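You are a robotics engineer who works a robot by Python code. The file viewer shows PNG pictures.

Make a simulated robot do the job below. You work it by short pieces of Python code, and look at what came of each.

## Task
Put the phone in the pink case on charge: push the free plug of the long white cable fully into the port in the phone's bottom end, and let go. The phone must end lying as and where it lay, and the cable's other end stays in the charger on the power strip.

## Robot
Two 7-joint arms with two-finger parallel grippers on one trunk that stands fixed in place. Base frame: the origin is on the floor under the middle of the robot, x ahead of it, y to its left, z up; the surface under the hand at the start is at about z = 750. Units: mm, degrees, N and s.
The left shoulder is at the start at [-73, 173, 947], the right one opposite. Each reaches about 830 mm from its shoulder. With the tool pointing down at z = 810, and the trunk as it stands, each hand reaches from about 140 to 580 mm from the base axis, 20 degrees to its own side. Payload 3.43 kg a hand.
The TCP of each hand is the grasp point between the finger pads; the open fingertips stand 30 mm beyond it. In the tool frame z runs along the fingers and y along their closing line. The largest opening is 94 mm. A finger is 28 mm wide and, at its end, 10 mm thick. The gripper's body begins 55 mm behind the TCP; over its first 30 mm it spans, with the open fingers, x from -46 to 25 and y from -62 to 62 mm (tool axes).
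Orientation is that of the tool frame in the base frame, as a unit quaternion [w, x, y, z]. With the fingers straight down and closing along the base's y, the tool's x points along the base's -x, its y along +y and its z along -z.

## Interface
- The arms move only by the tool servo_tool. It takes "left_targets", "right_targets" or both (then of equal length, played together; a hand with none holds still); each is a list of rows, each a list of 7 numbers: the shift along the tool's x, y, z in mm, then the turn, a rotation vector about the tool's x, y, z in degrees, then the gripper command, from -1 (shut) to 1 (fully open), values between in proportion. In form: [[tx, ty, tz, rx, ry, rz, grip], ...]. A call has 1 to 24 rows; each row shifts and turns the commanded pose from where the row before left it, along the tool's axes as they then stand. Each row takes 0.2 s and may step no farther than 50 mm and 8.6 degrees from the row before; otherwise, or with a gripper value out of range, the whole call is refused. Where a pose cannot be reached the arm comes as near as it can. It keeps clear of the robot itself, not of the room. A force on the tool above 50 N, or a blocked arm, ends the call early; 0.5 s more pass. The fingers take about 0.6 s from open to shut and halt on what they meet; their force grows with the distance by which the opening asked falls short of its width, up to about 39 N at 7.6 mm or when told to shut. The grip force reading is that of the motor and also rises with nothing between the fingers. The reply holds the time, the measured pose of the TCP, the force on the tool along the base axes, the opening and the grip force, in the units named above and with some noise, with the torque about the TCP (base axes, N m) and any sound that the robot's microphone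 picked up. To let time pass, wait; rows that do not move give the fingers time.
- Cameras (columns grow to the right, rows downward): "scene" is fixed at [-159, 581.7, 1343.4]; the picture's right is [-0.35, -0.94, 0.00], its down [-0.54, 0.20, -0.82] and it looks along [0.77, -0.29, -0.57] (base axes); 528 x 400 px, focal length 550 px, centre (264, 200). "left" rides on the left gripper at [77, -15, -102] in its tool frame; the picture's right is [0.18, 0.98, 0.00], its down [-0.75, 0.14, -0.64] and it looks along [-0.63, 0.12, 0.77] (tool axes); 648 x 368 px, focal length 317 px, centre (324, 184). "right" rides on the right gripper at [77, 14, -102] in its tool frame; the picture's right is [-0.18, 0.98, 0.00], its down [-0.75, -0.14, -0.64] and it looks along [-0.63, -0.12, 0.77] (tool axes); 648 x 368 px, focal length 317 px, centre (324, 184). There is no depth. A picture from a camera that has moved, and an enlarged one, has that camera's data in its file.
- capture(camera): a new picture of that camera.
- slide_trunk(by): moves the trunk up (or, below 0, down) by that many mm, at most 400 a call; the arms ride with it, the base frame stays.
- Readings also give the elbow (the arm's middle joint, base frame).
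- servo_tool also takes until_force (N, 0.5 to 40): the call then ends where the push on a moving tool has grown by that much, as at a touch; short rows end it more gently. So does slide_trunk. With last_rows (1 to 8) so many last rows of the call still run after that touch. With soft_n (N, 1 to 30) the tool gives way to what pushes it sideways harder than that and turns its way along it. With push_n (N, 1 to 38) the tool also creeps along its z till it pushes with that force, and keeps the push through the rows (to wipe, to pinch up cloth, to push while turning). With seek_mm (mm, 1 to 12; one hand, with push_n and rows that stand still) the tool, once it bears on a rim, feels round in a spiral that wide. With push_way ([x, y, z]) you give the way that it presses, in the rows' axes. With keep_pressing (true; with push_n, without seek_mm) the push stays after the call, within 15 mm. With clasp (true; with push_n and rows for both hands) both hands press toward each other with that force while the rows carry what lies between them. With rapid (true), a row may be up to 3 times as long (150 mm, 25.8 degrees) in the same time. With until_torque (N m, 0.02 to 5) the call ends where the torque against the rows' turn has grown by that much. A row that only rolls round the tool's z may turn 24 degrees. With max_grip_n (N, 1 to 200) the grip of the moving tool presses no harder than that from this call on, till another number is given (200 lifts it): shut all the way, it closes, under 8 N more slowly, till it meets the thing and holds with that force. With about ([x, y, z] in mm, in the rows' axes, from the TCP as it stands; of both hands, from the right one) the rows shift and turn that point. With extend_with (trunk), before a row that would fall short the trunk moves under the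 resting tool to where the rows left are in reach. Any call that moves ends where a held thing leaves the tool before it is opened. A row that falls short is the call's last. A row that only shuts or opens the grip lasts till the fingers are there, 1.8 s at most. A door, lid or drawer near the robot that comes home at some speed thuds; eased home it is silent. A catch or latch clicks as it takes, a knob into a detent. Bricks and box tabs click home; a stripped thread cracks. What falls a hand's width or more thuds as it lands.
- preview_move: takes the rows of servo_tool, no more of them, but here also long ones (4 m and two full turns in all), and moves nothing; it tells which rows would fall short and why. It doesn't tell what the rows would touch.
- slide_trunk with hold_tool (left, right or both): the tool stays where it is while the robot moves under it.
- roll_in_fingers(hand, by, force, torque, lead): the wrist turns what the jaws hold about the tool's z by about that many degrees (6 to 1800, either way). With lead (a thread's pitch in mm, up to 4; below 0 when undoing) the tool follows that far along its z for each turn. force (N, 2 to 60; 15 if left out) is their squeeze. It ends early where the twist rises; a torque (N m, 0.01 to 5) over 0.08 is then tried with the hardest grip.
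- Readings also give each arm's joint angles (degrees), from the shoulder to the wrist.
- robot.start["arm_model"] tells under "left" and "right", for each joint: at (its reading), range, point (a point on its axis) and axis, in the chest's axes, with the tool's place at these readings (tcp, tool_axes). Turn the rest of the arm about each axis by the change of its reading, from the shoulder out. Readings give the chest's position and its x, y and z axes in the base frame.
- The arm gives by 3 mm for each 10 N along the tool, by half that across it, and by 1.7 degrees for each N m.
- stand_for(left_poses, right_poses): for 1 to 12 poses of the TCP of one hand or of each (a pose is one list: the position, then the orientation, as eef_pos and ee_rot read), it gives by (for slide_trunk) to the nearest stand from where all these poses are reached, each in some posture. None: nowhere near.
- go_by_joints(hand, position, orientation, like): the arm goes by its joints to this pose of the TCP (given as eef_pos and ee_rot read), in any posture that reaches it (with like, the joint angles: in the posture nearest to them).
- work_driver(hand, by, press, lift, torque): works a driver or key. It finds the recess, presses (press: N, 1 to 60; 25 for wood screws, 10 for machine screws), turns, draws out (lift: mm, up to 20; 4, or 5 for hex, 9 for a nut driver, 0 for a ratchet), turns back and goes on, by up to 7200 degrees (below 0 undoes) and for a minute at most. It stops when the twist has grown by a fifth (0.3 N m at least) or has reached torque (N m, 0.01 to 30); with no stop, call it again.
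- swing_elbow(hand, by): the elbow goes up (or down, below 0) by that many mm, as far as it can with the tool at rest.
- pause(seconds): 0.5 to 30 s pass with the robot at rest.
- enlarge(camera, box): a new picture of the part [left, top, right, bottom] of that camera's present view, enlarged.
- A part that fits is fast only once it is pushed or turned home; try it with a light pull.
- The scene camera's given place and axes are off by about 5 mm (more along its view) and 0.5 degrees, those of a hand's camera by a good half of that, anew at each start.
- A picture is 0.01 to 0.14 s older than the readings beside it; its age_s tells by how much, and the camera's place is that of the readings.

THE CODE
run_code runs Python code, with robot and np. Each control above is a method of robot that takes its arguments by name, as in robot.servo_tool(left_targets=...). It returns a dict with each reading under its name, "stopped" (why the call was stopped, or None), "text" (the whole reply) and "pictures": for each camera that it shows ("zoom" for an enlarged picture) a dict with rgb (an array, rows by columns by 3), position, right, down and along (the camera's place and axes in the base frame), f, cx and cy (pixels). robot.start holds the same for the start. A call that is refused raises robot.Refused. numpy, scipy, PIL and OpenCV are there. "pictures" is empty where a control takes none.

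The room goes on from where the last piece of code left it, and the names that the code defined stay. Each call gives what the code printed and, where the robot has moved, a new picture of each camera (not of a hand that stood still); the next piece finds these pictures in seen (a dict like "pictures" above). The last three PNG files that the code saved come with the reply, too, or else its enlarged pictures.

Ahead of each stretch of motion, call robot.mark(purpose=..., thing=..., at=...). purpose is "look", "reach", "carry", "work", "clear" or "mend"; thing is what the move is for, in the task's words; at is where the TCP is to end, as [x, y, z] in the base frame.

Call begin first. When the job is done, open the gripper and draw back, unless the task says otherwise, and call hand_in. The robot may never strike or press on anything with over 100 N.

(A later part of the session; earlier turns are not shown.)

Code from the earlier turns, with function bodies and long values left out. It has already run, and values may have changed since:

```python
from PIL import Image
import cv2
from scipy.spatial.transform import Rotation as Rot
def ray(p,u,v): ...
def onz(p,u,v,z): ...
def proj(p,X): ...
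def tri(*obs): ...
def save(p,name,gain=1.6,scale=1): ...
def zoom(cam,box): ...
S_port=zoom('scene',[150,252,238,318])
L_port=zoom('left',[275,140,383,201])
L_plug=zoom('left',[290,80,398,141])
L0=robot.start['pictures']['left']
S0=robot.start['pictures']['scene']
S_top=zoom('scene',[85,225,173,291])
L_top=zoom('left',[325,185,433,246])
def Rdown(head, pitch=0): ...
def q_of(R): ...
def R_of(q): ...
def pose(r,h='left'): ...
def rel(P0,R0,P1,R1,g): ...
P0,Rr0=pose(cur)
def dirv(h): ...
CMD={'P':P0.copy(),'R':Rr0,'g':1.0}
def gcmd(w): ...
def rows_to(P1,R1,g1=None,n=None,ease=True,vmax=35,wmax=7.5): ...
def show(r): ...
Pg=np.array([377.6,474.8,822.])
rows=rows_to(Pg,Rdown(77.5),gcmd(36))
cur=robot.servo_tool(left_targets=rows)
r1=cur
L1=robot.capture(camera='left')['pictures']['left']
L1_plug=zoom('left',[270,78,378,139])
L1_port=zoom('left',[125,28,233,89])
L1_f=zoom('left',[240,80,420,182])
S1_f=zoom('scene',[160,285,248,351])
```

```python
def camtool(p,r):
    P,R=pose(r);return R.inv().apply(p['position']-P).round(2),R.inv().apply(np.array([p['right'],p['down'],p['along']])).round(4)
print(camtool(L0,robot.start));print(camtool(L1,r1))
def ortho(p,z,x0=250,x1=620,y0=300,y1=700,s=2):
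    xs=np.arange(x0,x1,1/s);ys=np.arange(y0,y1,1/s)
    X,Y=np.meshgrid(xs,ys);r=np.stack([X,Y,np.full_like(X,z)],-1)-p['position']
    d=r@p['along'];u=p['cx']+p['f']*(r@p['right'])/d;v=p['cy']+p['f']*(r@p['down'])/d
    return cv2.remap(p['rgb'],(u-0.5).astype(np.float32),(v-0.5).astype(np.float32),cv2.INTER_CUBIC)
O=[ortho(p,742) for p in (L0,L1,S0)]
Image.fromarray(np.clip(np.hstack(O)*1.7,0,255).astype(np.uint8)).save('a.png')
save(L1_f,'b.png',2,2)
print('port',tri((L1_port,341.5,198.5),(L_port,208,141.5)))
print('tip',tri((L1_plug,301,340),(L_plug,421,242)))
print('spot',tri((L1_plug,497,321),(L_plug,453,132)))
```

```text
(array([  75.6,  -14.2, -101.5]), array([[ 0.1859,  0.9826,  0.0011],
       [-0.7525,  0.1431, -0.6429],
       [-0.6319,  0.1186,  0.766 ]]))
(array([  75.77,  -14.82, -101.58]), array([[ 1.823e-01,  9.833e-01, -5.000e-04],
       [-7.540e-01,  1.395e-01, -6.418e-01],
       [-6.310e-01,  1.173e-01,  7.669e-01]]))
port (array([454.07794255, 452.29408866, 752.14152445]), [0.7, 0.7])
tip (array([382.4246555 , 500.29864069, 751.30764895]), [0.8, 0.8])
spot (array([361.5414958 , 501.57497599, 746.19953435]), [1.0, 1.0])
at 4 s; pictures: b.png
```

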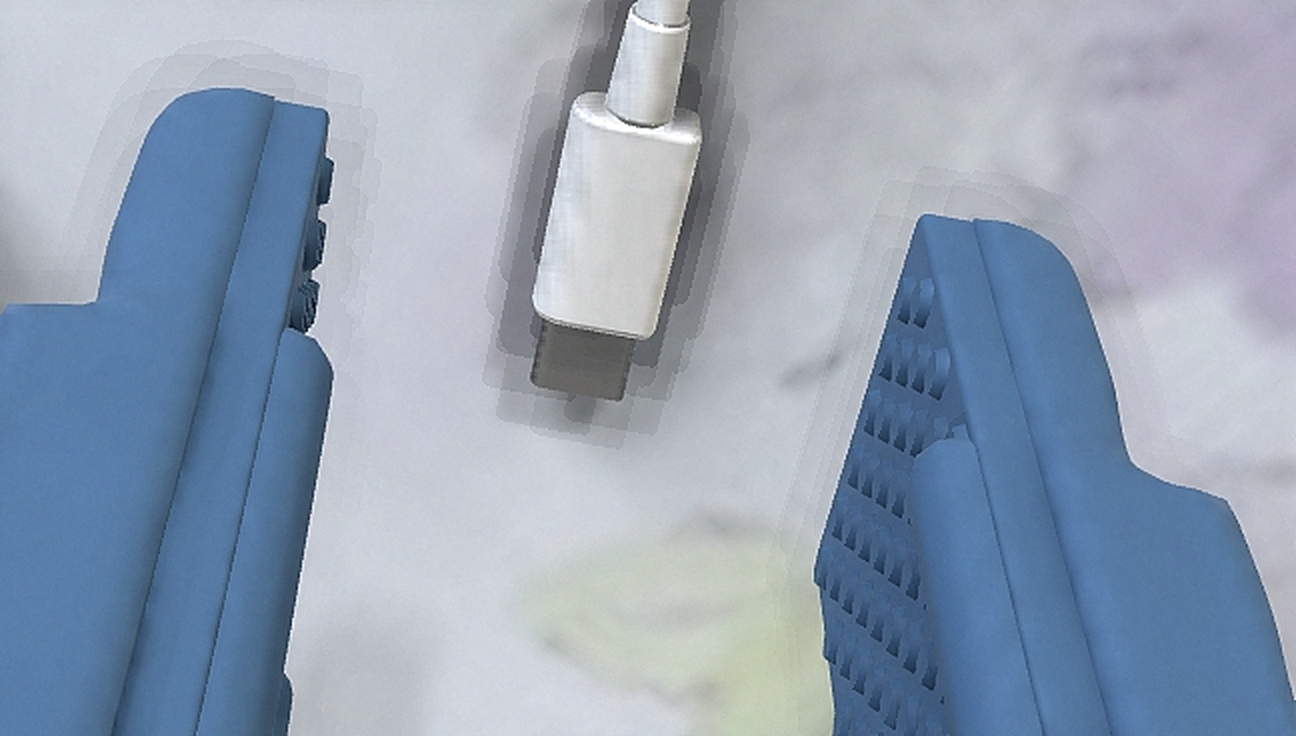

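```python
for i in range(4):
    c=robot.capture(camera='left');p=c['pictures']['left'];print(c['text'][:80].replace('\n',' | '),p['position'],p['right'],p['along'])
O=[ortho(p,746,s=1.3) for p in (L0,L1,S0)]
Image.fromarray(np.clip(np.hstack(O)*1.7,0,255).astype(np.uint8)).save('o.png')
```

```text
taken [377.  397.8 924.2] [-9.994e-01  3.490e-02  7.000e-04] [ 0.0218  0.6393 -0.7687]
taken [377.  397.8 924.2] [-9.994e-01  3.490e-02  7.000e-04] [ 0.0218  0.6393 -0.7687]
taken [377.  397.8 924.2] [-9.994e-01  3.490e-02  7.000e-04] [ 0.0218  0.6393 -0.7687]
taken [377.  397.8 924.2] [-9.994e-01  3.490e-02  7.000e-04] [ 0.0218  0.6393 -0.7687]
at 4 s; pictures: o.png
```

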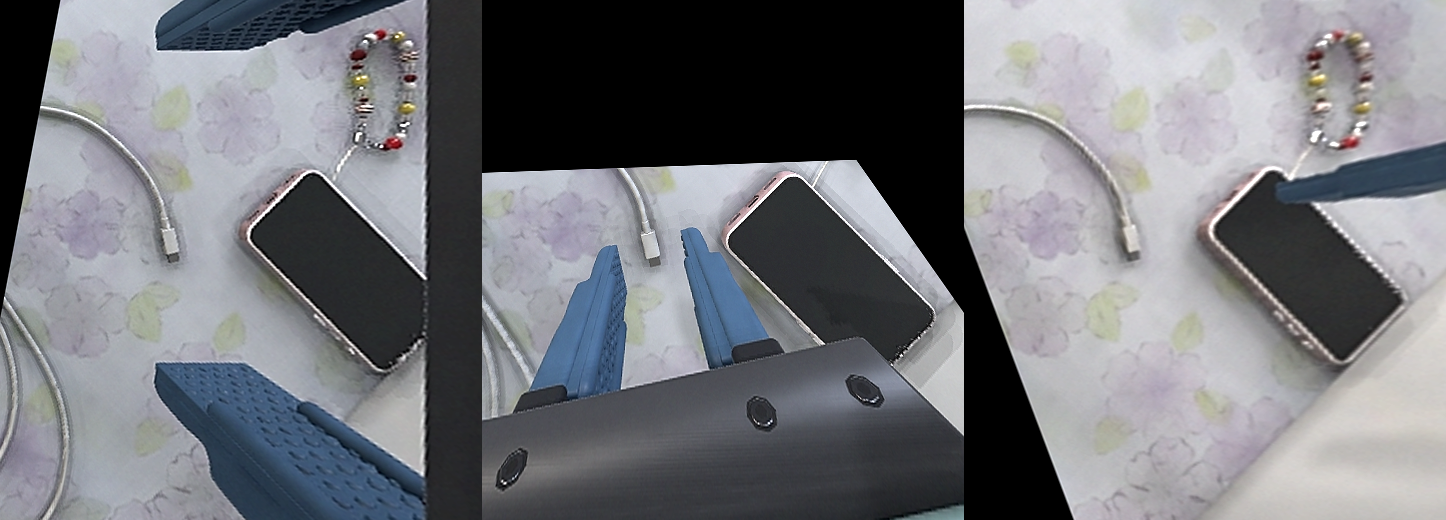

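```python
def T2B(r,x): 
    P,R=pose(r);return P+R.apply(x)
def B2T(r,X):
    P,R=pose(r);return R.inv().apply(np.array(X)-P)
for x,obs in (([13.5,-19,30],(326,110)),([13.5,19,30],(922,215)),([-13.5,19,30],(815,575))):
    print(x,proj(L1_f,T2B(r1,x))*2,obs, 'backproj at z=30',B2T(r1,onz(L1_f,obs[0]/2,obs[1]/2,r1['left_eef_pos'][2]-30)).round(1))
for x,obs in (([13.5,-48,30],(438,166)),([13.5,48,30],(859,240)),([-13.5,48,30],(816,330)),([-13.5,-48,30],(439,285))):
    print(x,proj(L0,T2B(robot.start,x))*2,obs,B2T(robot.start,onz(L0,obs[0]/2,obs[1]/2,robot.start['left_eef_pos'][2]-30)).round(1))
zt=746.5
for n,(u,v,h) in dict(tipL=(526,660,3.3),tipR=(680,688,3.3),bfL=(528,525,3.2),bfR=(735,572,3.2),bbL=(593,200,3.2),bbR=(809,240,3.2),bftop=(632,578,6.2),bbtop=(700,260,6.2),rel=(741,52,3.2)).items():
    X=onz(L1_plug,u/2,v/2,zt+h);print(n,X.round(1),B2T(r1,X).round(1))
```

```text
[13.5, -19, 30] [351.09270068 127.27763604] (326, 110) backproj at z=30 [ 14.3 -20.6  30. ]
[13.5, 19, 30] [950.74943494 230.49561176] (922, 215) backproj at z=30 [14.2 16.9 30. ]
[-13.5, 19, 30] [844.47969115 573.72188087] (815, 575) backproj at z=30 [-14.  17.  30.]
[13.5, -48, 30] [439.8406955  169.00357174] (438, 166) [ 14.1 -48.4  30. ]
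[13.5, 48, 30] [862.06004722 243.52720561] (859, 240) [14.2 46.9 30. ]
[-13.5, 48, 30] [820.47826366 334.84314225] (816, 330) [-12.2  46.3  30. ]
[-13.5, -48, 30] [442.24050049 275.42287645] (439, 285) [-16.4 -48.8  30. ]
tipL [386.9 500.7 749.8] [-27.3  -2.2  72.5]
tipR [378.9 502.6 749.8] [-27.5   6.1  72.5]
bfL [386.4 492.8 749.7] [-19.5  -3.3  72.6]
bfR [375.8 495.9 749.7] [-20.2   7.6  72.6]
bbL [382.3 475.4 749.7] [-1.6 -3.1 72.7]
bbR [371.8 477.8 749.7] [-1.7  7.6 72.7]
bftop [381.1 494.4 752.7] [-19.9   2.2  69.6]
bbtop [377.2 477.3 752.7] [-2.3  2.3 69.7]
rel [375.  468.3 749.7] [ 6.9  2.5 72.7]
at 4 s; pictures: none, as the robot has not moved
```

```python
Pn=CMD['P']+CMD['R'].apply([-1.1,3.6,0]);Pn[2]=781.0
robot.mark(purpose='reach',thing='free plug of the white cable',at=[float(Pn[0]),float(Pn[1]),777])
rows=rows_to(Pn,CMD['R'],gcmd(24),n=6)
cur=robot.servo_tool(left_targets=rows);show(cur)
g=CMD['g']
cur=robot.servo_tool(left_targets=[[0,0,0.6,0,0,0,g]]*14,until_force=2.0);show(cur);print(cur['text'])
r2=cur
L2=zoom('left',[250,70,400,155]);S2=zoom('scene',[160,285,248,351])
save(L2,'a.png',2,2);save(S2,'b.png',1.8,2)
```

```text
t 5.8 stopped None P [376.8 475.2 780.7] head 77.50 z [-0.0019 -0.0041 -1.    ] F [0.9, 0.2, -0.6] M [-0.01, 0.02, 0.03] w 24.0 gf 0.1 | cmd [374.32 476.65 781.  ]
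t 6.9 stopped stopped in row 3 (left hand): the force on the tool changed by as much as was asked; the commanded pose now lies on the row's line, as far along as the tool got P [376.9 475.2 780.6] head 77.50 z [-0.0019 -0.0041 -1.    ] F [0.1, -0.3, 0.9] M [0.0, -0.01, -0.01] w 24.0 gf 0.0 | cmd [374.32 476.65 781.  ]
time_s: 6.9
left_eef_pos: [376.9, 475.2, 780.6]
left_ee_rot: [-0.002, -0.626, 0.78, -0.001]
left_contact_force: [0.1, -0.3, 0.9]
left_moment: [0.0, -0.01, -0.01]
left_width: 24.0
left_grip_force: 0.0
left_joint angles: [20.6, 33.0, -14.2, 71.8, -4.3, 57.0, 46.1]
left_elbow: [151.7, 336.1, 1120.7]
right_eef_pos: [359.5, 59.7, 1015.1]
right_ee_rot: [0.0, -0.001, 1.0, 0.001]
right_contact_force: [-0.7, 0.0, 0.1]
right_moment: [-0.01, -0.01, -0.02]
right_width: 94.0
right_grip_force: 0.0
right_joint angles: [-33.3, 34.0, 15.2, 64.6, -29.5, 90.3, 46.7]
right_elbow: [138.9, -142.9, 1190.5]
left joints allow a turn about the tool's z of: [240.0, -160.0]
trunk travel left (down, up): [-225.0, 110.0]
chest position: [-102.5, 0.0, 952.4]
chest axes: [[0.9847, 0.0, -0.1744], [0.0, 1.0, 0.0], [0.1744, 0.0, 0.9847]]
stopped in row 3 (left hand): the force on the tool changed by as much as was asked; the commanded pose now lies on the row's line, as far along as the tool got
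at 7 s; pictures: scene, left, a.png, b.png
```

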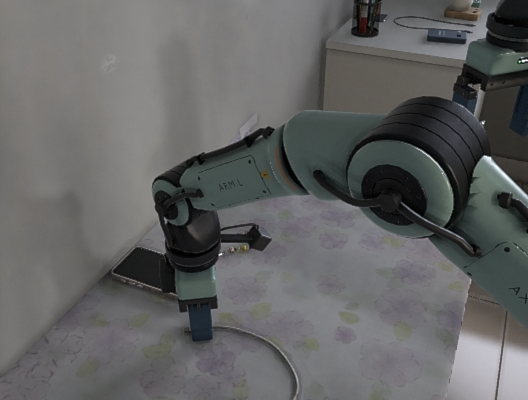

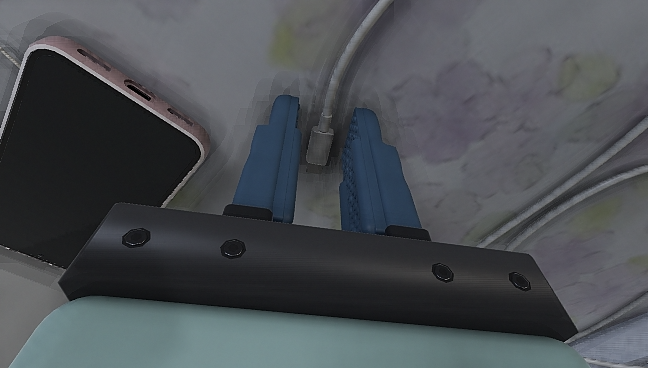

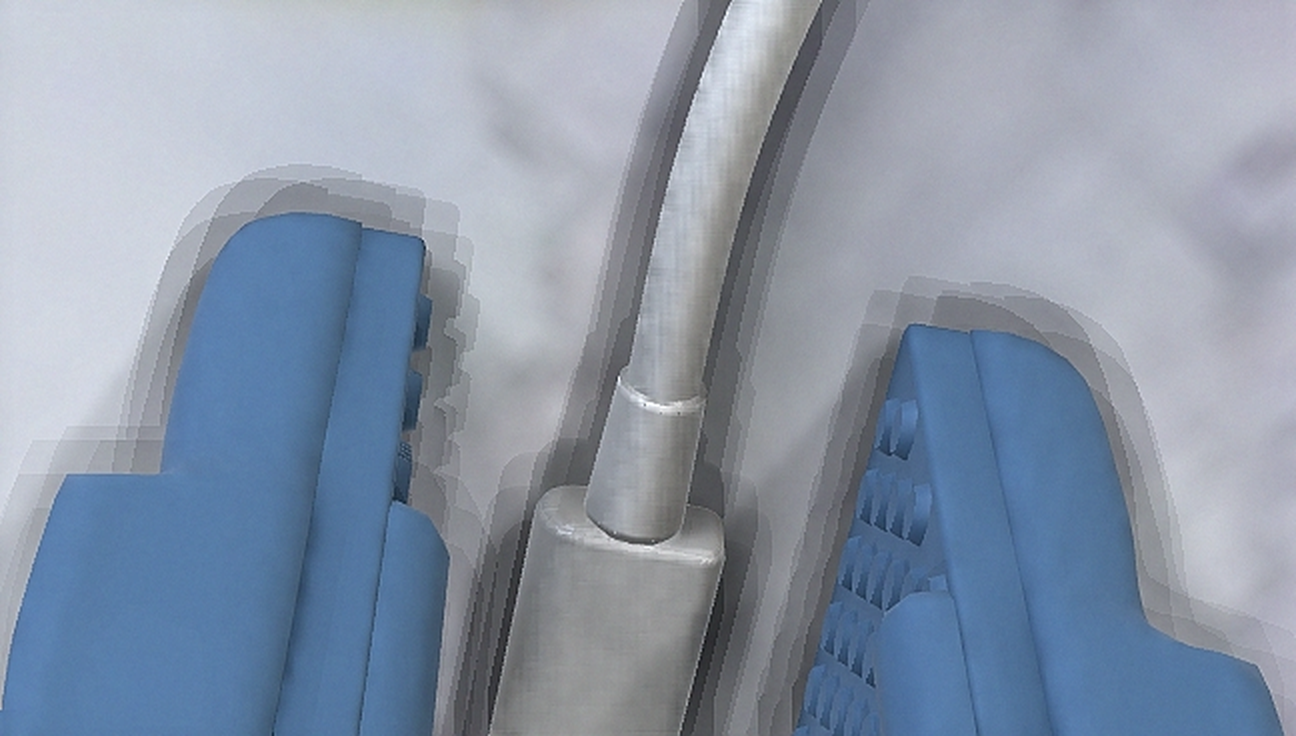

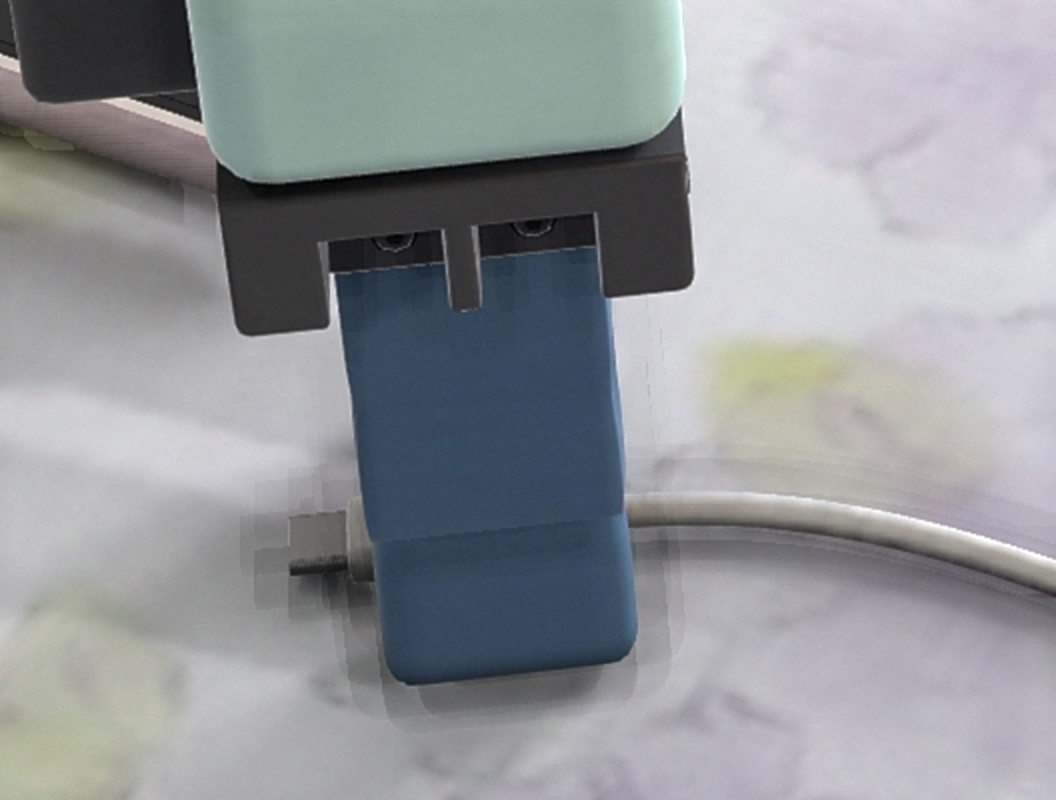

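```python
L2full=robot.capture(camera='left')['pictures']['left']
L2b=zoom('left',[270,120,378,181]);L2_port=zoom('left',[86,62,194,123])
save(L2b,'a.png',2.4,2);save(L2_port,'b.png',2,2)
print(camtool(L2,r2))
print('relief top',tri((L1_plug,741/2,80/2),(L2,662/2,413/2)))
print('relief/body top',tri((L1_plug,716/2,238/2),(L2,642/2,543/2)))
# plane height by image correlation between the three hand views
def score(pa,pb,z,box):
    A=cv2.cvtColor(ortho(pa,z,*box,s=2),cv2.COLOR_RGB2GRAY).astype(np.float32);B=cv2.cvtColor(ortho(pb,z,*box,s=2),cv2.COLOR_RGB2GRAY).astype(np.float32)
    hp=lambda a:cv2.GaussianBlur(a,(0,0),1.2)-cv2.GaussianBlur(a,(0,0),8)
    A=hp(A);B=hp(B);m=12
    r=cv2.matchTemplate(A,B[m:-m,m:-m],cv2.TM_CCOEFF_NORMED);_,mx,_,loc=cv2.minMaxLoc(r)
    return round(mx,2),(np.array(loc)-m)/2
for box in ((285,335,450,500),(395,425,440,465),(300,345,440,470)):
    for z in (746,748,750,752): print(box,z,score(L1,L2full,z,box),score(L0,L2full,z,box))
```

```text
(array([  76.57,  -12.78, -103.38]), array([[ 0.1838,  0.9829,  0.    ],
       [-0.7531,  0.1408, -0.6427],
       [-0.6317,  0.1181,  0.7662]]))
relief top (array([374.44989314, 470.9019875 , 746.91837444]), [0.5, 0.5])
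relief/body top (array([375.82428035, 478.16985404, 748.55061774]), [0.5, 0.5])
(285, 335, 450, 500) 746 (0.97, array([2. , 0.5])) (0.95, array([ 1.5, -1. ]))
(285, 335, 450, 500) 748 (0.98, array([2. , 0.5])) (0.97, array([ 0. , -0.5]))
(285, 335, 450, 500) 750 (0.97, array([1.5, 1. ])) (0.97, array([-1.5,  0.5]))
(285, 335, 450, 500) 752 (0.99, array([1.5, 1. ])) (0.97, array([-3. ,  1.5]))
(395, 425, 440, 465) 746 (0.41, array([6., 1.])) (0.12, array([6., 2.]))
(395, 425, 440, 465) 748 (0.43, array([5.5, 1. ])) (0.18, array([6. , 1.5]))
(395, 425, 440, 465) 750 (0.42, array([1.5, 0.5])) (0.21, array([6. , 2.5]))
(395, 425, 440, 465) 752 (0.42, array([6. , 1.5])) (0.21, array([6. , 1.5]))
(300, 345, 440, 470) 746 (0.98, array([1.5, 0.5])) (0.96, array([ 1.5, -1. ]))
(300, 345, 440, 470) 748 (0.98, array([1.5, 0.5])) (0.97, array([0., 0.]))
(300, 345, 440, 470) 750 (0.99, array([1.5, 1. ])) (0.98, array([-1.5,  0.5]))
(300, 345, 440, 470) 752 (0.99, array([1.5, 1. ])) (0.97, array([-3.,  1.]))
at 7 s; pictures: a.png, b.png
```

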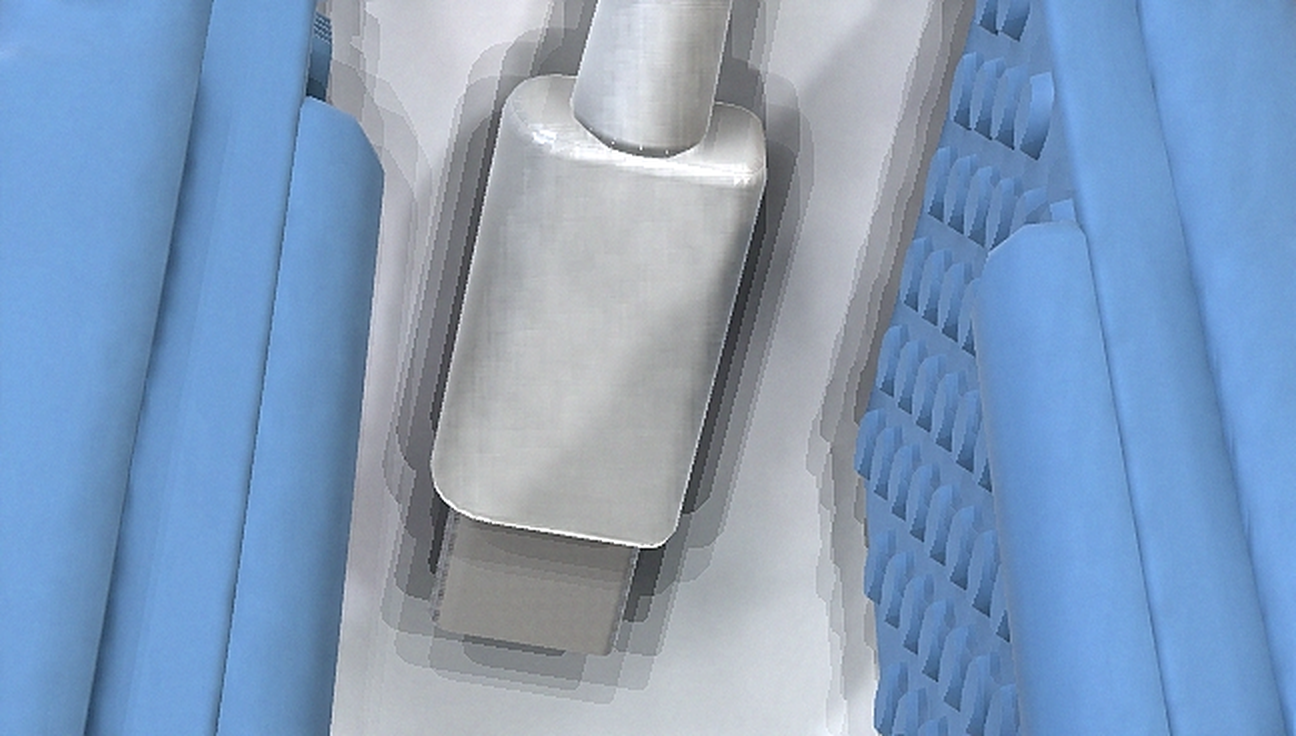

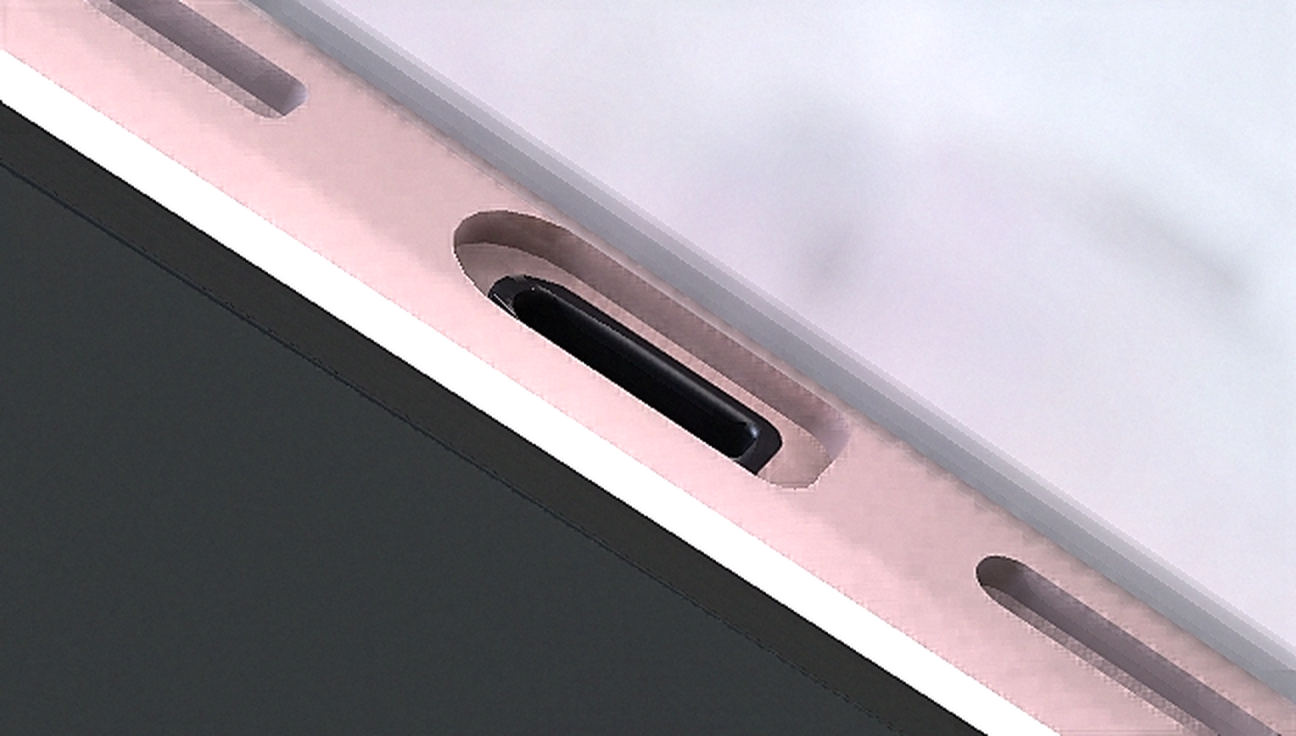

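```python
cur=robot.servo_tool(left_targets=[[0,0,0.6,0,0,0,g]]*9,until_force=3.5);show(cur)
r3=cur
L3b=zoom('left',[270,120,378,181]);print(camtool(L3b,r3),L3b['position'],L2b['position'])
save(L3b,'a.png',2.4,2)
```

```text
t 8.4 stopped stopped in row 5 (left hand): the force on the tool changed by as much as was asked; the commanded pose now lies on the row's line, as far along as the tool got P [376.8 475.2 780.6] head 77.50 z [-0.0019 -0.0041 -1.    ] F [-0.5, 0.7, 1.3] M [0.0, -0.02, 0.0] w 24.0 gf 0.1 | cmd [374.32 476.65 781.  ]
(array([  76.57,  -12.78, -103.28]), array([[ 1.837e-01,  9.829e-01,  1.000e-04],
       [-7.530e-01,  1.409e-01, -6.427e-01],
       [-6.318e-01,  1.180e-01,  7.662e-01]])) [372.9 398.1 884.2] [373.  398.1 884.3]
at 8 s; pictures: scene, a.png
```

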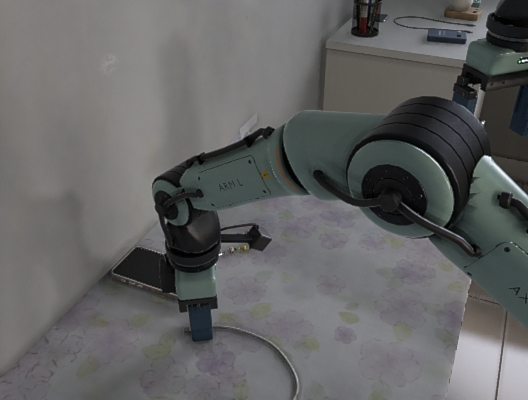

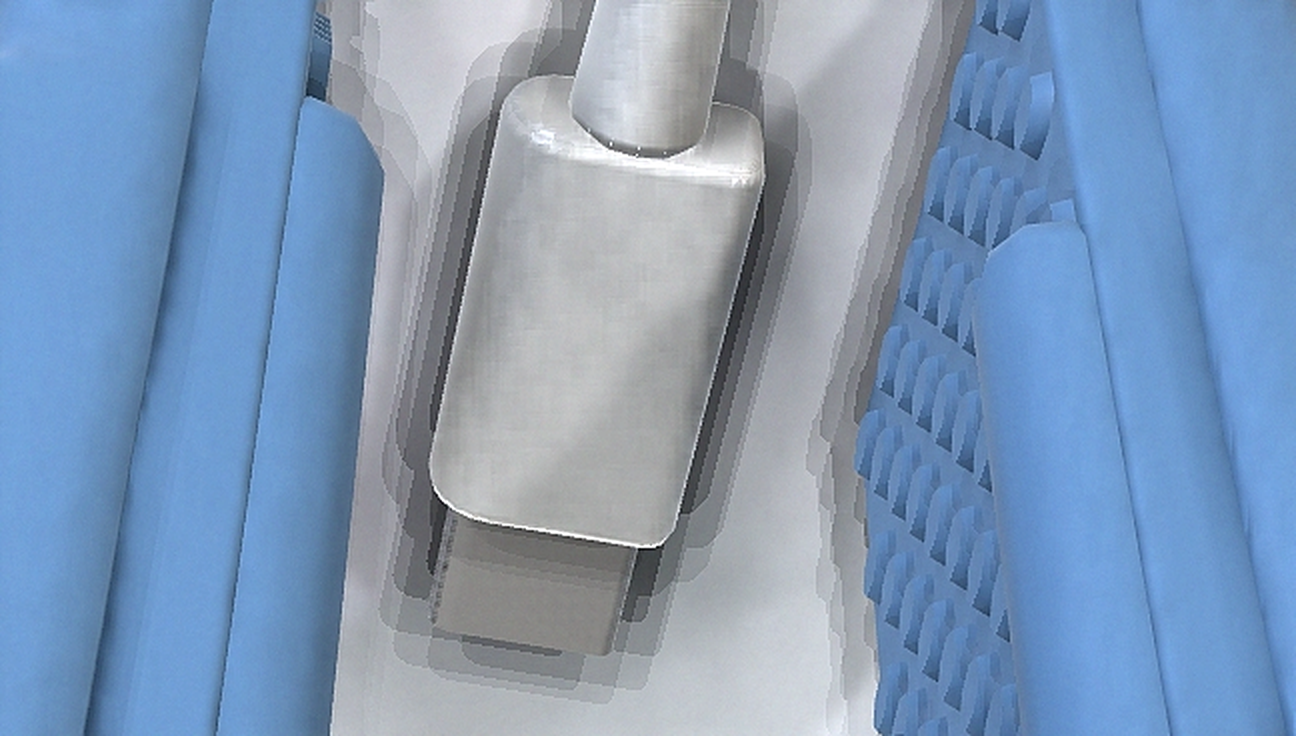

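```python
zt=750.6
pts=dict(fL=(L2,424,238,0.3),fR=(L2,908,325,0.3),fRfar=(L2b,857,470,1.5),tipL=(L2b,433,615,3.3),tipR=(L2b,612,650,3.3),bfL=(L2b,432,470,3.2),bfR=(L2b,680,520,3.2),bbL=(L2b,503,103,3.2),bbR=(L2b,766,150,3.2),bftop=(L2b,560,533,6.2))
for n,(p,u,v,h) in pts.items():
    X=onz(p,u/2,v/2,zt+h);print(n,X.round(1),B2T(r2,X).round(1))
```

```text
fL [385.9 458.5 750.9] [ 14.3 -12.4  29.8]
fR [360.8 464.2 750.9] [14.1 13.3 29.8]
fRfar [367.  491.8 752.1] [-14.2  13.2  28.5]
tipL [385.4 497.5 753.9] [-23.7  -3.5  26.6]
tipR [377.7 499.7 753.9] [-24.2   4.5  26.6]
bfL [384.9 490.  753.8] [-16.3  -4.6  26.7]
bfR [374.6 492.9 753.8] [-16.9   6.1  26.7]
bbL [380.9 472.7 753.8] [ 1.5 -4.5 26.8]
bbR [370.7 475.1 753.8] [ 1.3  6.  26.8]
bftop [379.5 491.2 756.8] [-16.3   0.9  23.7]
at 8 s; pictures: none, as the robot has not moved
```

```python
robot.mark(purpose='reach',thing='free plug of the white cable',at=[376.0,472.8,781.2])
cur=robot.servo_tool(left_targets=[[2.5,0.3,-0.7,0,0,0,g],[0,0,0,0,0,0,gcmd(16)],[0,0,0,0,0,0,-1],[0,0,0,0,0,0,-1],[0,0,0,0,0,0,-1]]);show(cur)
r4=cur
L4=robot.capture(camera='left')['pictures']['left']
L4b=zoom('left',[270,120,378,181]);S4=zoom('scene',[160,285,248,351])
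print(camtool(L4b,r4),L4b['position'])
save(L4b,'a.png',2.6,2);save(S4,'b.png',1.8,2)
```

```text
t 9.8 stopped None P [375.1 475.6 779.8] head 77.50 z [-0.0019 -0.0041 -1.    ] F [0.1, 0.1, -0.2] M [0.01, 0.03, 0.05] w 9.6 gf 38.5 | cmd [374.32 476.65 781.  ]
(array([  78.8 ,  -14.71, -103.17]), array([[ 1.833e-01,  9.830e-01,  5.000e-04],
       [-7.525e-01,  1.407e-01, -6.435e-01],
       [-6.326e-01,  1.177e-01,  7.656e-01]])) [372.6 395.9 883.3]
at 10 s; pictures: scene, left, a.png, b.png
```

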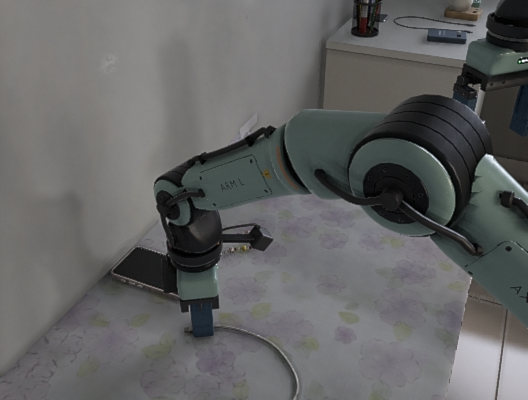

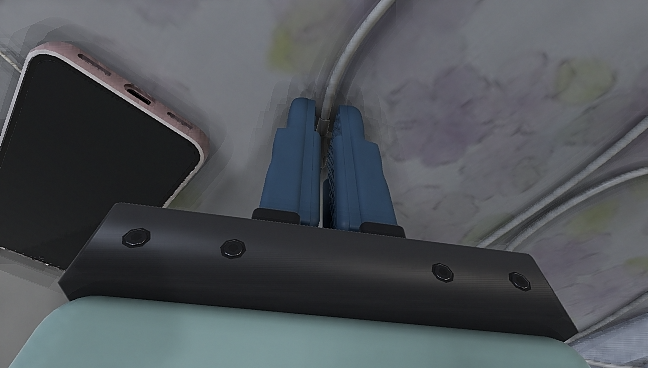

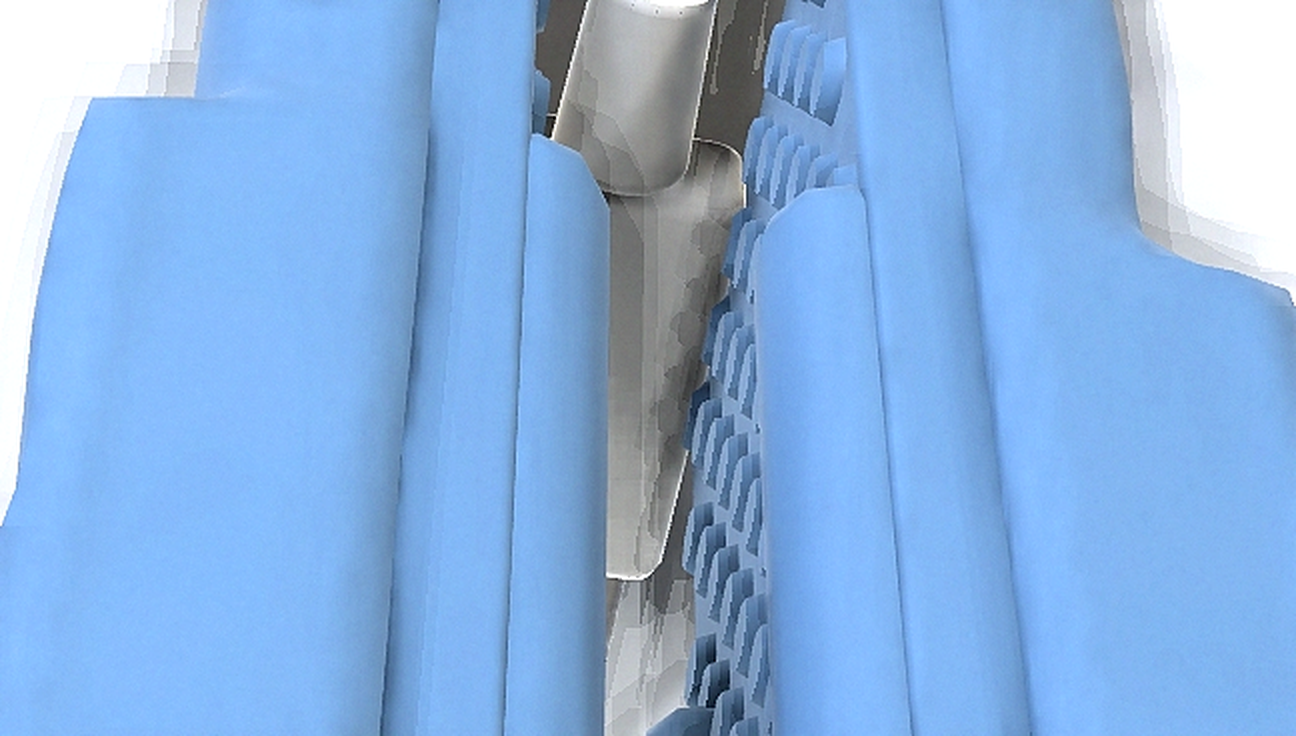

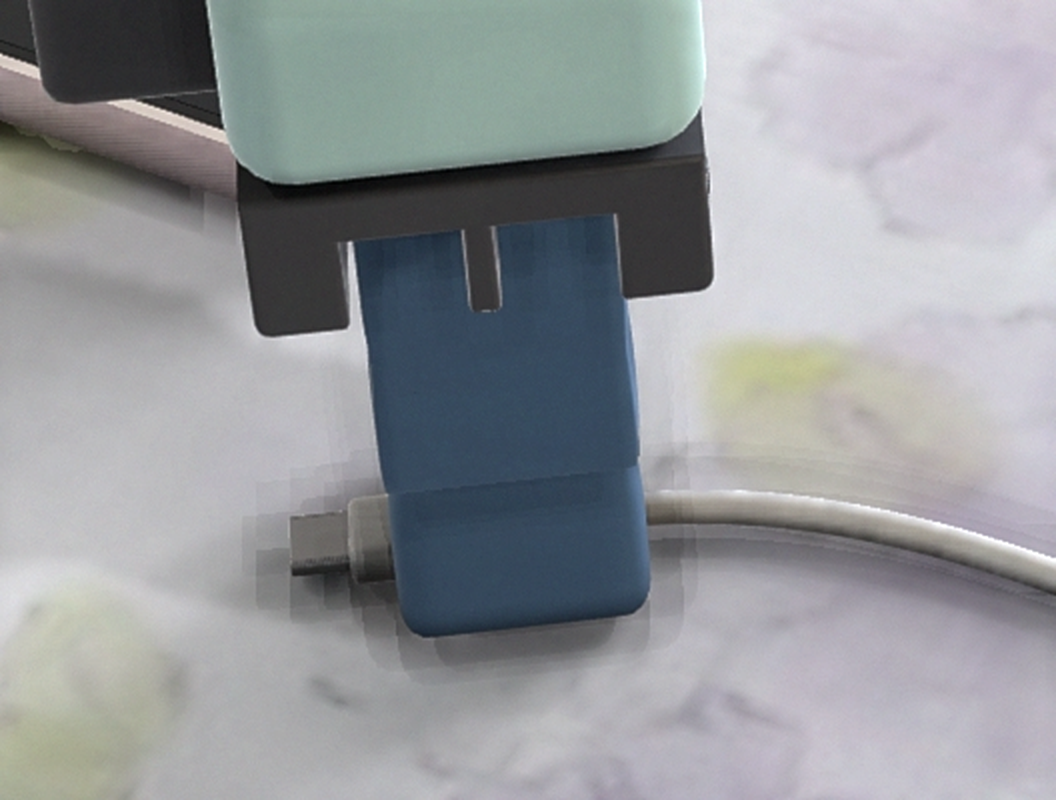

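```python
from scipy.optimize import least_squares
def mosaic(cam,k,box=None):
    W,H=(528,400) if cam=='scene' else (648,368)
    tw,th=W/k,H/k
    if box is None: box=[0,0,W,H]
    nx=int(np.ceil((box[2]-box[0])/tw-1e-6));ny=int(np.ceil((box[3]-box[1])/th-1e-6))
    tiles=[[zoom(cam,[box[0]+i*tw,box[1]+j*th,box[0]+(i+1)*tw,box[1]+(j+1)*th]) for i in range(nx)] for j in range(ny)]
    t0=tiles[0][0]
    for j in range(ny):
        for i in range(nx):
            t=tiles[j][i]
            assert abs(t['cx']-(t0['cx']-i*W))<0.3 and abs(t['cy']-(t0['cy']-j*H))<0.3,(t['cx'],t['cy'],t0['cx'],t0['cy'],t['f'])
    p=dict(t0);p['rgb']=np.vstack([np.hstack([t['rgb'] for t in row]) for row in tiles]);return p
M4=mosaic('left',4,[0,0,648,276])
MS4=mosaic('scene',4,[66,200,462,400])
print(M4['rgb'].shape,M4['f'],M4['cx'],M4['cy'],MS4['rgb'].shape,MS4['f'])
save(M4,'a.png',1.8,0.55);save(MS4,'b.png',1.6,0.8)
```

```text
(1104, 2592, 3) 1268.7 1296.0 736.0 (800, 1584, 3) 2198.0
at 10 s; pictures: a.png, b.png
```

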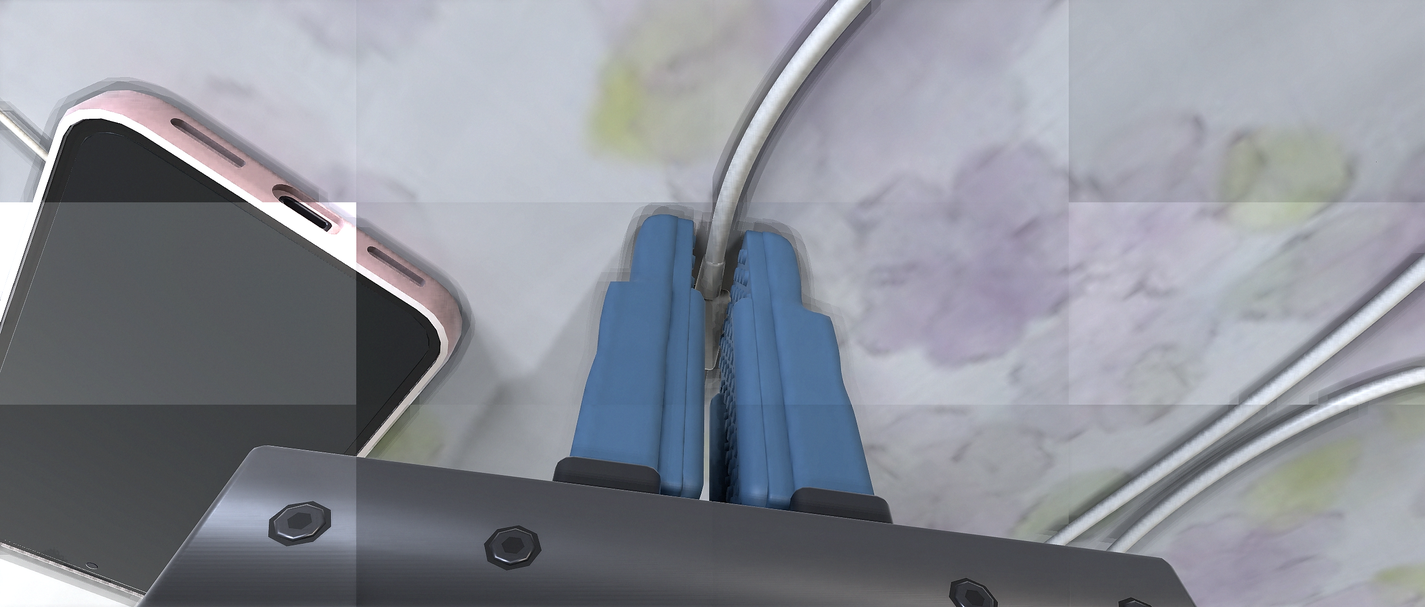

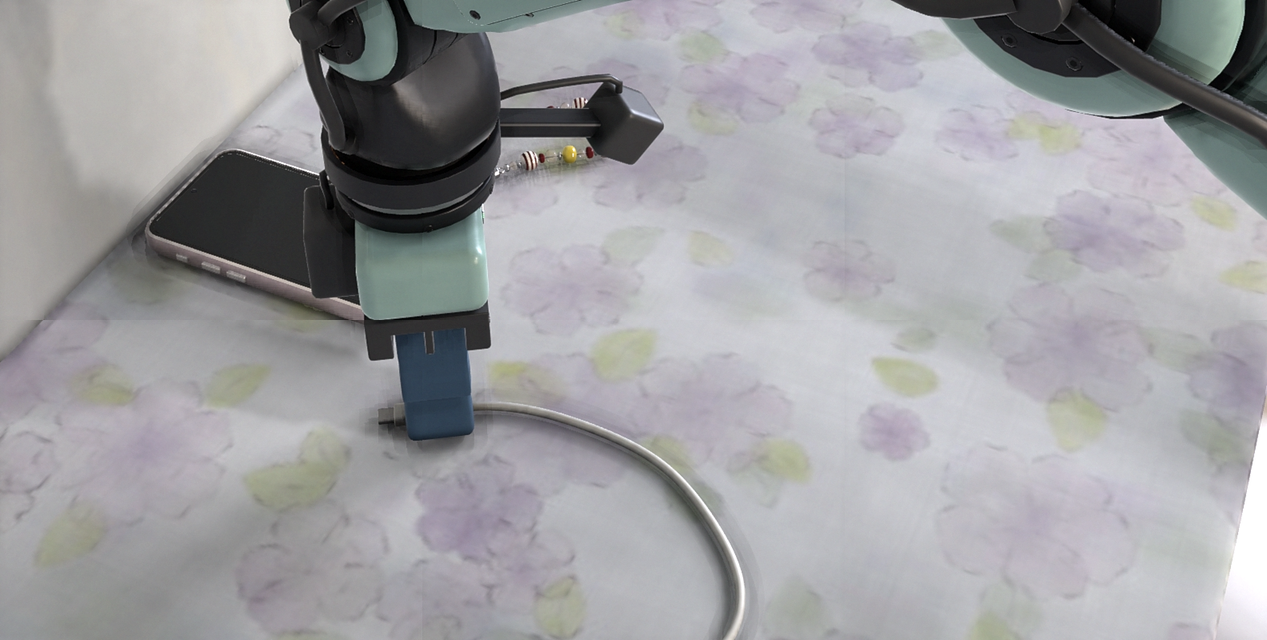

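```python
def even(M,full,cam):
    W,H=(528,400) if cam=='scene' else (648,368)
    k=M['f']/full['f'];out=M['rgb'].astype(np.float32).copy()
    for j in range(out.shape[0]//H):
        for i in range(out.shape[1]//W):
            u0=(i*W-M['cx'])/k+full['cx'];v0=(j*H-M['cy'])/k+full['cy']
            ref=full['rgb'][int(round(v0)):int(round(v0+H/k)),int(round(u0)):int(round(u0+W/k))].astype(float)
            t=out[j*H:(j+1)*H,i*W:(i+1)*W];t*=(ref.mean((0,1))/t.mean((0,1))).astype(np.float32)
    p=dict(M);p['rgb']=out;return p
S4full=robot.capture(camera='scene')['pictures']['scene']
M4e=even(M4,L4,'left');MS4e=even(MS4,S4full,'scene')
def orth(p):
    A=np.array([p['right'],p['down'],p['along']],float);U,_,Vt=np.linalg.svd(A);return U@Vt
def withpose(p,C,A):
    q=dict(p);q['position']=np.array(C);q['right'],q['down'],q['along']=A;return q
ZT=750.0
BOX=(230,640,270,680);SC=3
def feat(p,box=BOX,s=SC):
    x0,x1,y0,y1=box
    xs=x0+np.arange(int((x1-x0)*s))/s;ys=y0+np.arange(int((y1-y0)*s))/s
    X,Y=np.meshgrid(xs,ys);r=np.stack([X,Y,np.full_like(X,ZT)],-1)-p['position']
    d=r@p['along'];d=np.maximum(d,1);u=p['cx']+p['f']*(r@p['right'])/d-0.5;v=p['cy']+p['f']*(r@p['down'])/d-0.5
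    src=p['rgb'].astype(np.float32)
    if p['f']>1000 and p['position'][0]>0: src=cv2.GaussianBlur(src,(0,0),1.2)
    im=cv2.remap(src,u.astype(np.float32),v.astype(np.float32),cv2.INTER_CUBIC)
    H,W=src.shape[:2];ok=(u>2)&(u<W-3)&(v>2)&(v<H-3)
    lg=np.log(np.maximum(im,3));gr=lg.mean(-1)
    med=np.median(gr[ok&(gr>np.percentile(gr[ok],50))])
    gx=cv2.GaussianBlur(gr,(0,0),1.0);gm=np.hypot(cv2.Sobel(gx,cv2.CV_32F,1,0),cv2.Sobel(gx,cv2.CV_32F,0,1))/8*s
    bad=(~ok)|(gr<med-0.55)|(lg[...,2]-lg[...,0]>0.3)|(gm>0.13)
    bad=cv2.dilate(bad.astype(np.uint8),cv2.getStructuringElement(cv2.MORPH_ELLIPSE,(8*s+1,8*s+1)))>0
    f=cv2.GaussianBlur(lg,(0,0),0.7*s)-cv2.GaussianBlur(lg,(0,0),2.5*s)
    return f.astype(np.float32),~bad
def match(Fa,Fb,half=8,srch=4,step=7,thr=0.85,box=BOX,s=SC):
    (A,ma),(B,mb)=Fa,Fb;h=half*s;m=int(srch*s);out=[]
    both=cv2.erode((ma&mb).astype(np.uint8),np.ones((2*h+1,2*h+1),np.uint8))>0
    for j in range(h+m+1,A.shape[0]-h-m-1,step*s):
        for i in range(h+m+1,A.shape[1]-h-m-1,step*s):
            if not both[j,i]: continue
            T=B[j-h:j+h+1,i-h:i+h+1]
            if T.std()<0.005: continue
            r=cv2.matchTemplate(A[j-h-m:j+h+m+1,i-h-m:i+h+m+1],T,cv2.TM_CCOEFF_NORMED);_,mx,_,(a,b)=cv2.minMaxLoc(r)
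            if mx<thr or min(a,b)<1 or max(a,b)>2*m-1: continue
            gx=(r[b,a+1]-r[b,a-1])/2;gy=(r[b+1,a]-r[b-1,a])/2
            Hs=np.array([[r[b,a+1]-2*mx+r[b,a-1],(r[b+1,a+1]-r[b+1,a-1]-r[b-1,a+1]+r[b-1,a-1])/4],[0,r[b+1,a]-2*mx+r[b-1,a]]]);Hs[1,0]=Hs[0,1]
            ev=np.linalg.eigvalsh(-Hs)
            if ev[0]<0.008: continue
            d=-np.linalg.solve(Hs,[gx,gy])
            Xb=np.array([box[0]+i/s,box[2]+j/s,ZT]);Xa=Xb+np.array([(a-m+d[0])/s,(b-m+d[1])/s,0])
            out.append((Xa,Xb))
    return out
VIEWS={'L0':L0,'L1':L1,'L2':L2full,'L4':M4e,'S':MS4e}
POSE={k:(np.array(p['position'],float),orth(p)) for k,p in VIEWS.items()}
PRI={k:(c.copy(),a.copy()) for k,(c,a) in POSE.items()}
def V(k,p=None): return withpose(VIEWS[k] if p is None else p,*POSE[k])
def camdir(k,X):
    C,A=POSE[k];r=(np.array(X)-C)@A.T;return r/r[:,2:3]
def ba(srch=4,thr=0.85,verbose=True):
    ks=list(VIEWS);F={k:feat(V(k)) for k in ks};obs=[]
    for i,a in enumerate(ks):
        for b in ks[i+1:]:
            m=match(F[a],F[b],srch=srch,thr=thr)
            if len(m)>3: obs.append((a,b,camdir(a,[x[0] for x in m]),camdir(b,[x[1] for x in m])))
    def poses(x):
        return {k:(POSE[k][0]+x[6*i:6*i+3],POSE[k][1]@Rot.from_rotvec(x[6*i+3:6*i+6]/500).as_matrix()) for i,k in enumerate(ks)}
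    def hit(P,d):
        w=d@P[1];return (P[0]+w*((ZT-P[0][2])/w[:,2:3]))[:,:2]
    def res(x,split=False):
        P=poses(x);mt=x[-7:-4];mr=x[-4:-1];dz=x[-1];R=[]
        for a,b,da,db in obs:
            e=(hit(P[a],da)-hit(P[b],db)).ravel()/0.25
            R.append(e if split else np.sign(e)*np.sqrt(2*(np.sqrt(1+4*e*e)-1)/4))
        if split: return R
        for k in ks:
            C0,A0=PRI[k];C,A=P[k]
            dt=A0@(C+[0,0,dz]-C0);dr=Rot.from_matrix(A0@A.T).as_rotvec(degrees=True)
            if k[0]=='S': R+= [dt/np.array([5,5,8]),dr/0.5]
            else: R+=[(dt-mt)/1.0,(dr-mr)/0.15]
        R+=[mt/2.5,mr/0.3,[dz/1.5]]
        return np.concatenate(R)
    s=least_squares(res,np.zeros(6*len(ks)+7))
    R=res(s.x,True);POSE.update(poses(s.x))
    if verbose:
        print([(a,b,len(da),round(float(np.median(np.abs(e)))*0.25*1.48,3)) for (a,b,da,db),e in zip(obs,R)]);print('mount',s.x[-7:].round(2))
        for k in ks: print(k,POSE[k][0].round(2),(POSE[k][0]-PRI[k][0]).round(2),Rot.from_matrix(PRI[k][1]@POSE[k][1].T).as_rotvec(degrees=True).round(2))
import time;t=time.time()
ba(srch=7,verbose=False);ba(srch=3);print(time.time()-t)
```

```text
[('L0', 'L1', 30, 0.067), ('L0', 'L2', 20, 0.06), ('L0', 'L4', 22, 0.045), ('L0', 'S', 292, 0.073), ('L1', 'L2', 34, 0.046), ('L1', 'L4', 40, 0.049), ('L1', 'S', 42, 0.042), ('L2', 'L4', 57, 0.047), ('L2', 'S', 40, 0.044), ('L4', 'S', 99, 0.041)]
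mount [ 0.8   1.57  1.27  0.12  0.08  0.14 -0.17]
L0 [ 214.91  426.46 1080.54] [ 2.01  1.06 -0.06] [0.16 0.05 0.2 ]
L1 [375.66 399.02 924.68] [-1.34  1.22  0.48] [0.08 0.12 0.11]
L2 [372.66 400.5  884.09] [-0.34  2.4  -0.21] [0.12 0.06 0.13]
L4 [371.84 398.6  883.88] [-0.76  2.7   0.58] [0.13 0.11 0.16]
S [-155.9   579.26 1344.41] [ 3.1  -2.44  1.01] [ 0.05 -0.17  0.22]
20.297996044158936
at 10 s; pictures: none, as the robot has not moved
```

```python
def tri2(*obs):
    X,e=tri(*obs)
    o=[]
    for p,u,v in obs:
        C,d=ray(p,u,v);o.append(round(float(np.linalg.norm(np.cross(X-C,d))),2))
    return X.round(2),o
print('cutout',tri2((V('L2',L2_port),651/2,349/2),(V('L1',L1_port),682.5/2,397/2),(V('L0',L_port),208,141.5),(V('S',S_port),643.5/2,215)))
print('tip top centre',tri2((V('L2',L2b),524/2,640/2),(V('L1',L1_plug),602/2,680/2),(V('L0',L_plug),845/2,480/2),(V('S',S1_f),289/2,537/2)))
print('body front top',tri2((V('L2',L2b),562/2,534/2),(V('L1',L1_plug),635/2,579/2),(V('L0',L_plug),782/2,462/2),(V('S',S1_f),349/2,527/2)))
print('selfie',tri2((V('S',S_top),250,210),(V('L0',L_top),243,265.5)))
def stadium(w,h,n=40):
    t=np.linspace(-np.pi/2,np.pi/2,n);r=h/2;a=w/2-r
    return np.vstack([np.c_[a+r*np.cos(t),r*np.sin(t)],np.c_[-a-r*np.cos(t),-r*np.sin(t)]])
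def projN(p,X):
    r=np.array(X)-p['position'];z=r@p['along'];return np.c_[p['cx']+p['f']*(r@p['right'])/z,p['cy']+p['f']*(r@p['down'])/z]
def overlay(p,curves,name=None,gain=2,scale=2,crop=None):
    a=np.clip(p['rgb'].astype(float)*gain,0,255).astype(np.uint8)
    off=np.zeros(2)
    if crop is not None: a=a[crop[1]:crop[3],crop[0]:crop[2]];off=np.array(crop[:2])
    a=cv2.resize(a,None,fx=scale,fy=scale,interpolation=cv2.INTER_CUBIC)
    for X,col in curves:
        q=((projN(p,X)-off)*scale-0.5)*16
        cv2.polylines(a,[q.round().astype(np.int32)],True,col,1,cv2.LINE_AA,4)
    if name: Image.fromarray(a).save(name)
    return a
def ring(C,head,w,h,d=0):
    a=dirv(head);b=dirv(head+90);s=stadium(w,h)
    return np.array(C)+a*d+s[:,:1]*b+s[:,1:]*np.array([0,0,1.])
# phone heading from the rim's edges
Xc=tri2((V('L2',L2_port),651/2,349/2),(V('L1',L1_port),682.5/2,397/2),(V('L0',L_port),208,141.5),(V('S',S_port),643.5/2,215))[0]
ang=lambda a:np.degrees(np.arctan2(a[1],a[0]))
for z in (761,762):
    print('head',ang(onz(V('L2',L2_port),985/2,735/2,z)-onz(V('L2',L2_port),0,101/2,z))-90,ang(onz(V('L1',L1_port),967/2,735/2,z)-onz(V('L1',L1_port),0,28/2,z))-90)
cv=[(ring(Xc,45.3,13.2,7.2),(0,255,0)),(ring(Xc,45.3,8.6,2.8,1.7),(255,255,0))]
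overlay(V('L2',L2_port),cv,'a.png',scale=4,crop=[200,80,460,270])
overlay(V('S',S_port),cv,'b.png',scale=8,crop=[270,165,380,265])
```

```text
cutout (array([451.47, 452.89, 755.46]), [0.18, 0.06, 0.09, 0.08])
tip top centre (array([380.96, 500.67, 754.09]), [0.04, 0.03, 0.2, 0.23])
body front top (array([379.03, 493.96, 755.59]), [0.09, 0.05, 0.22, 0.15])
selfie (array([551.94, 552.98, 760.77]), [0.02, 0.02])
head 44.92946629615909 44.992128099771065
head 44.929466296159035 44.99212809977112
at 10 s; pictures: a.png, b.png
```

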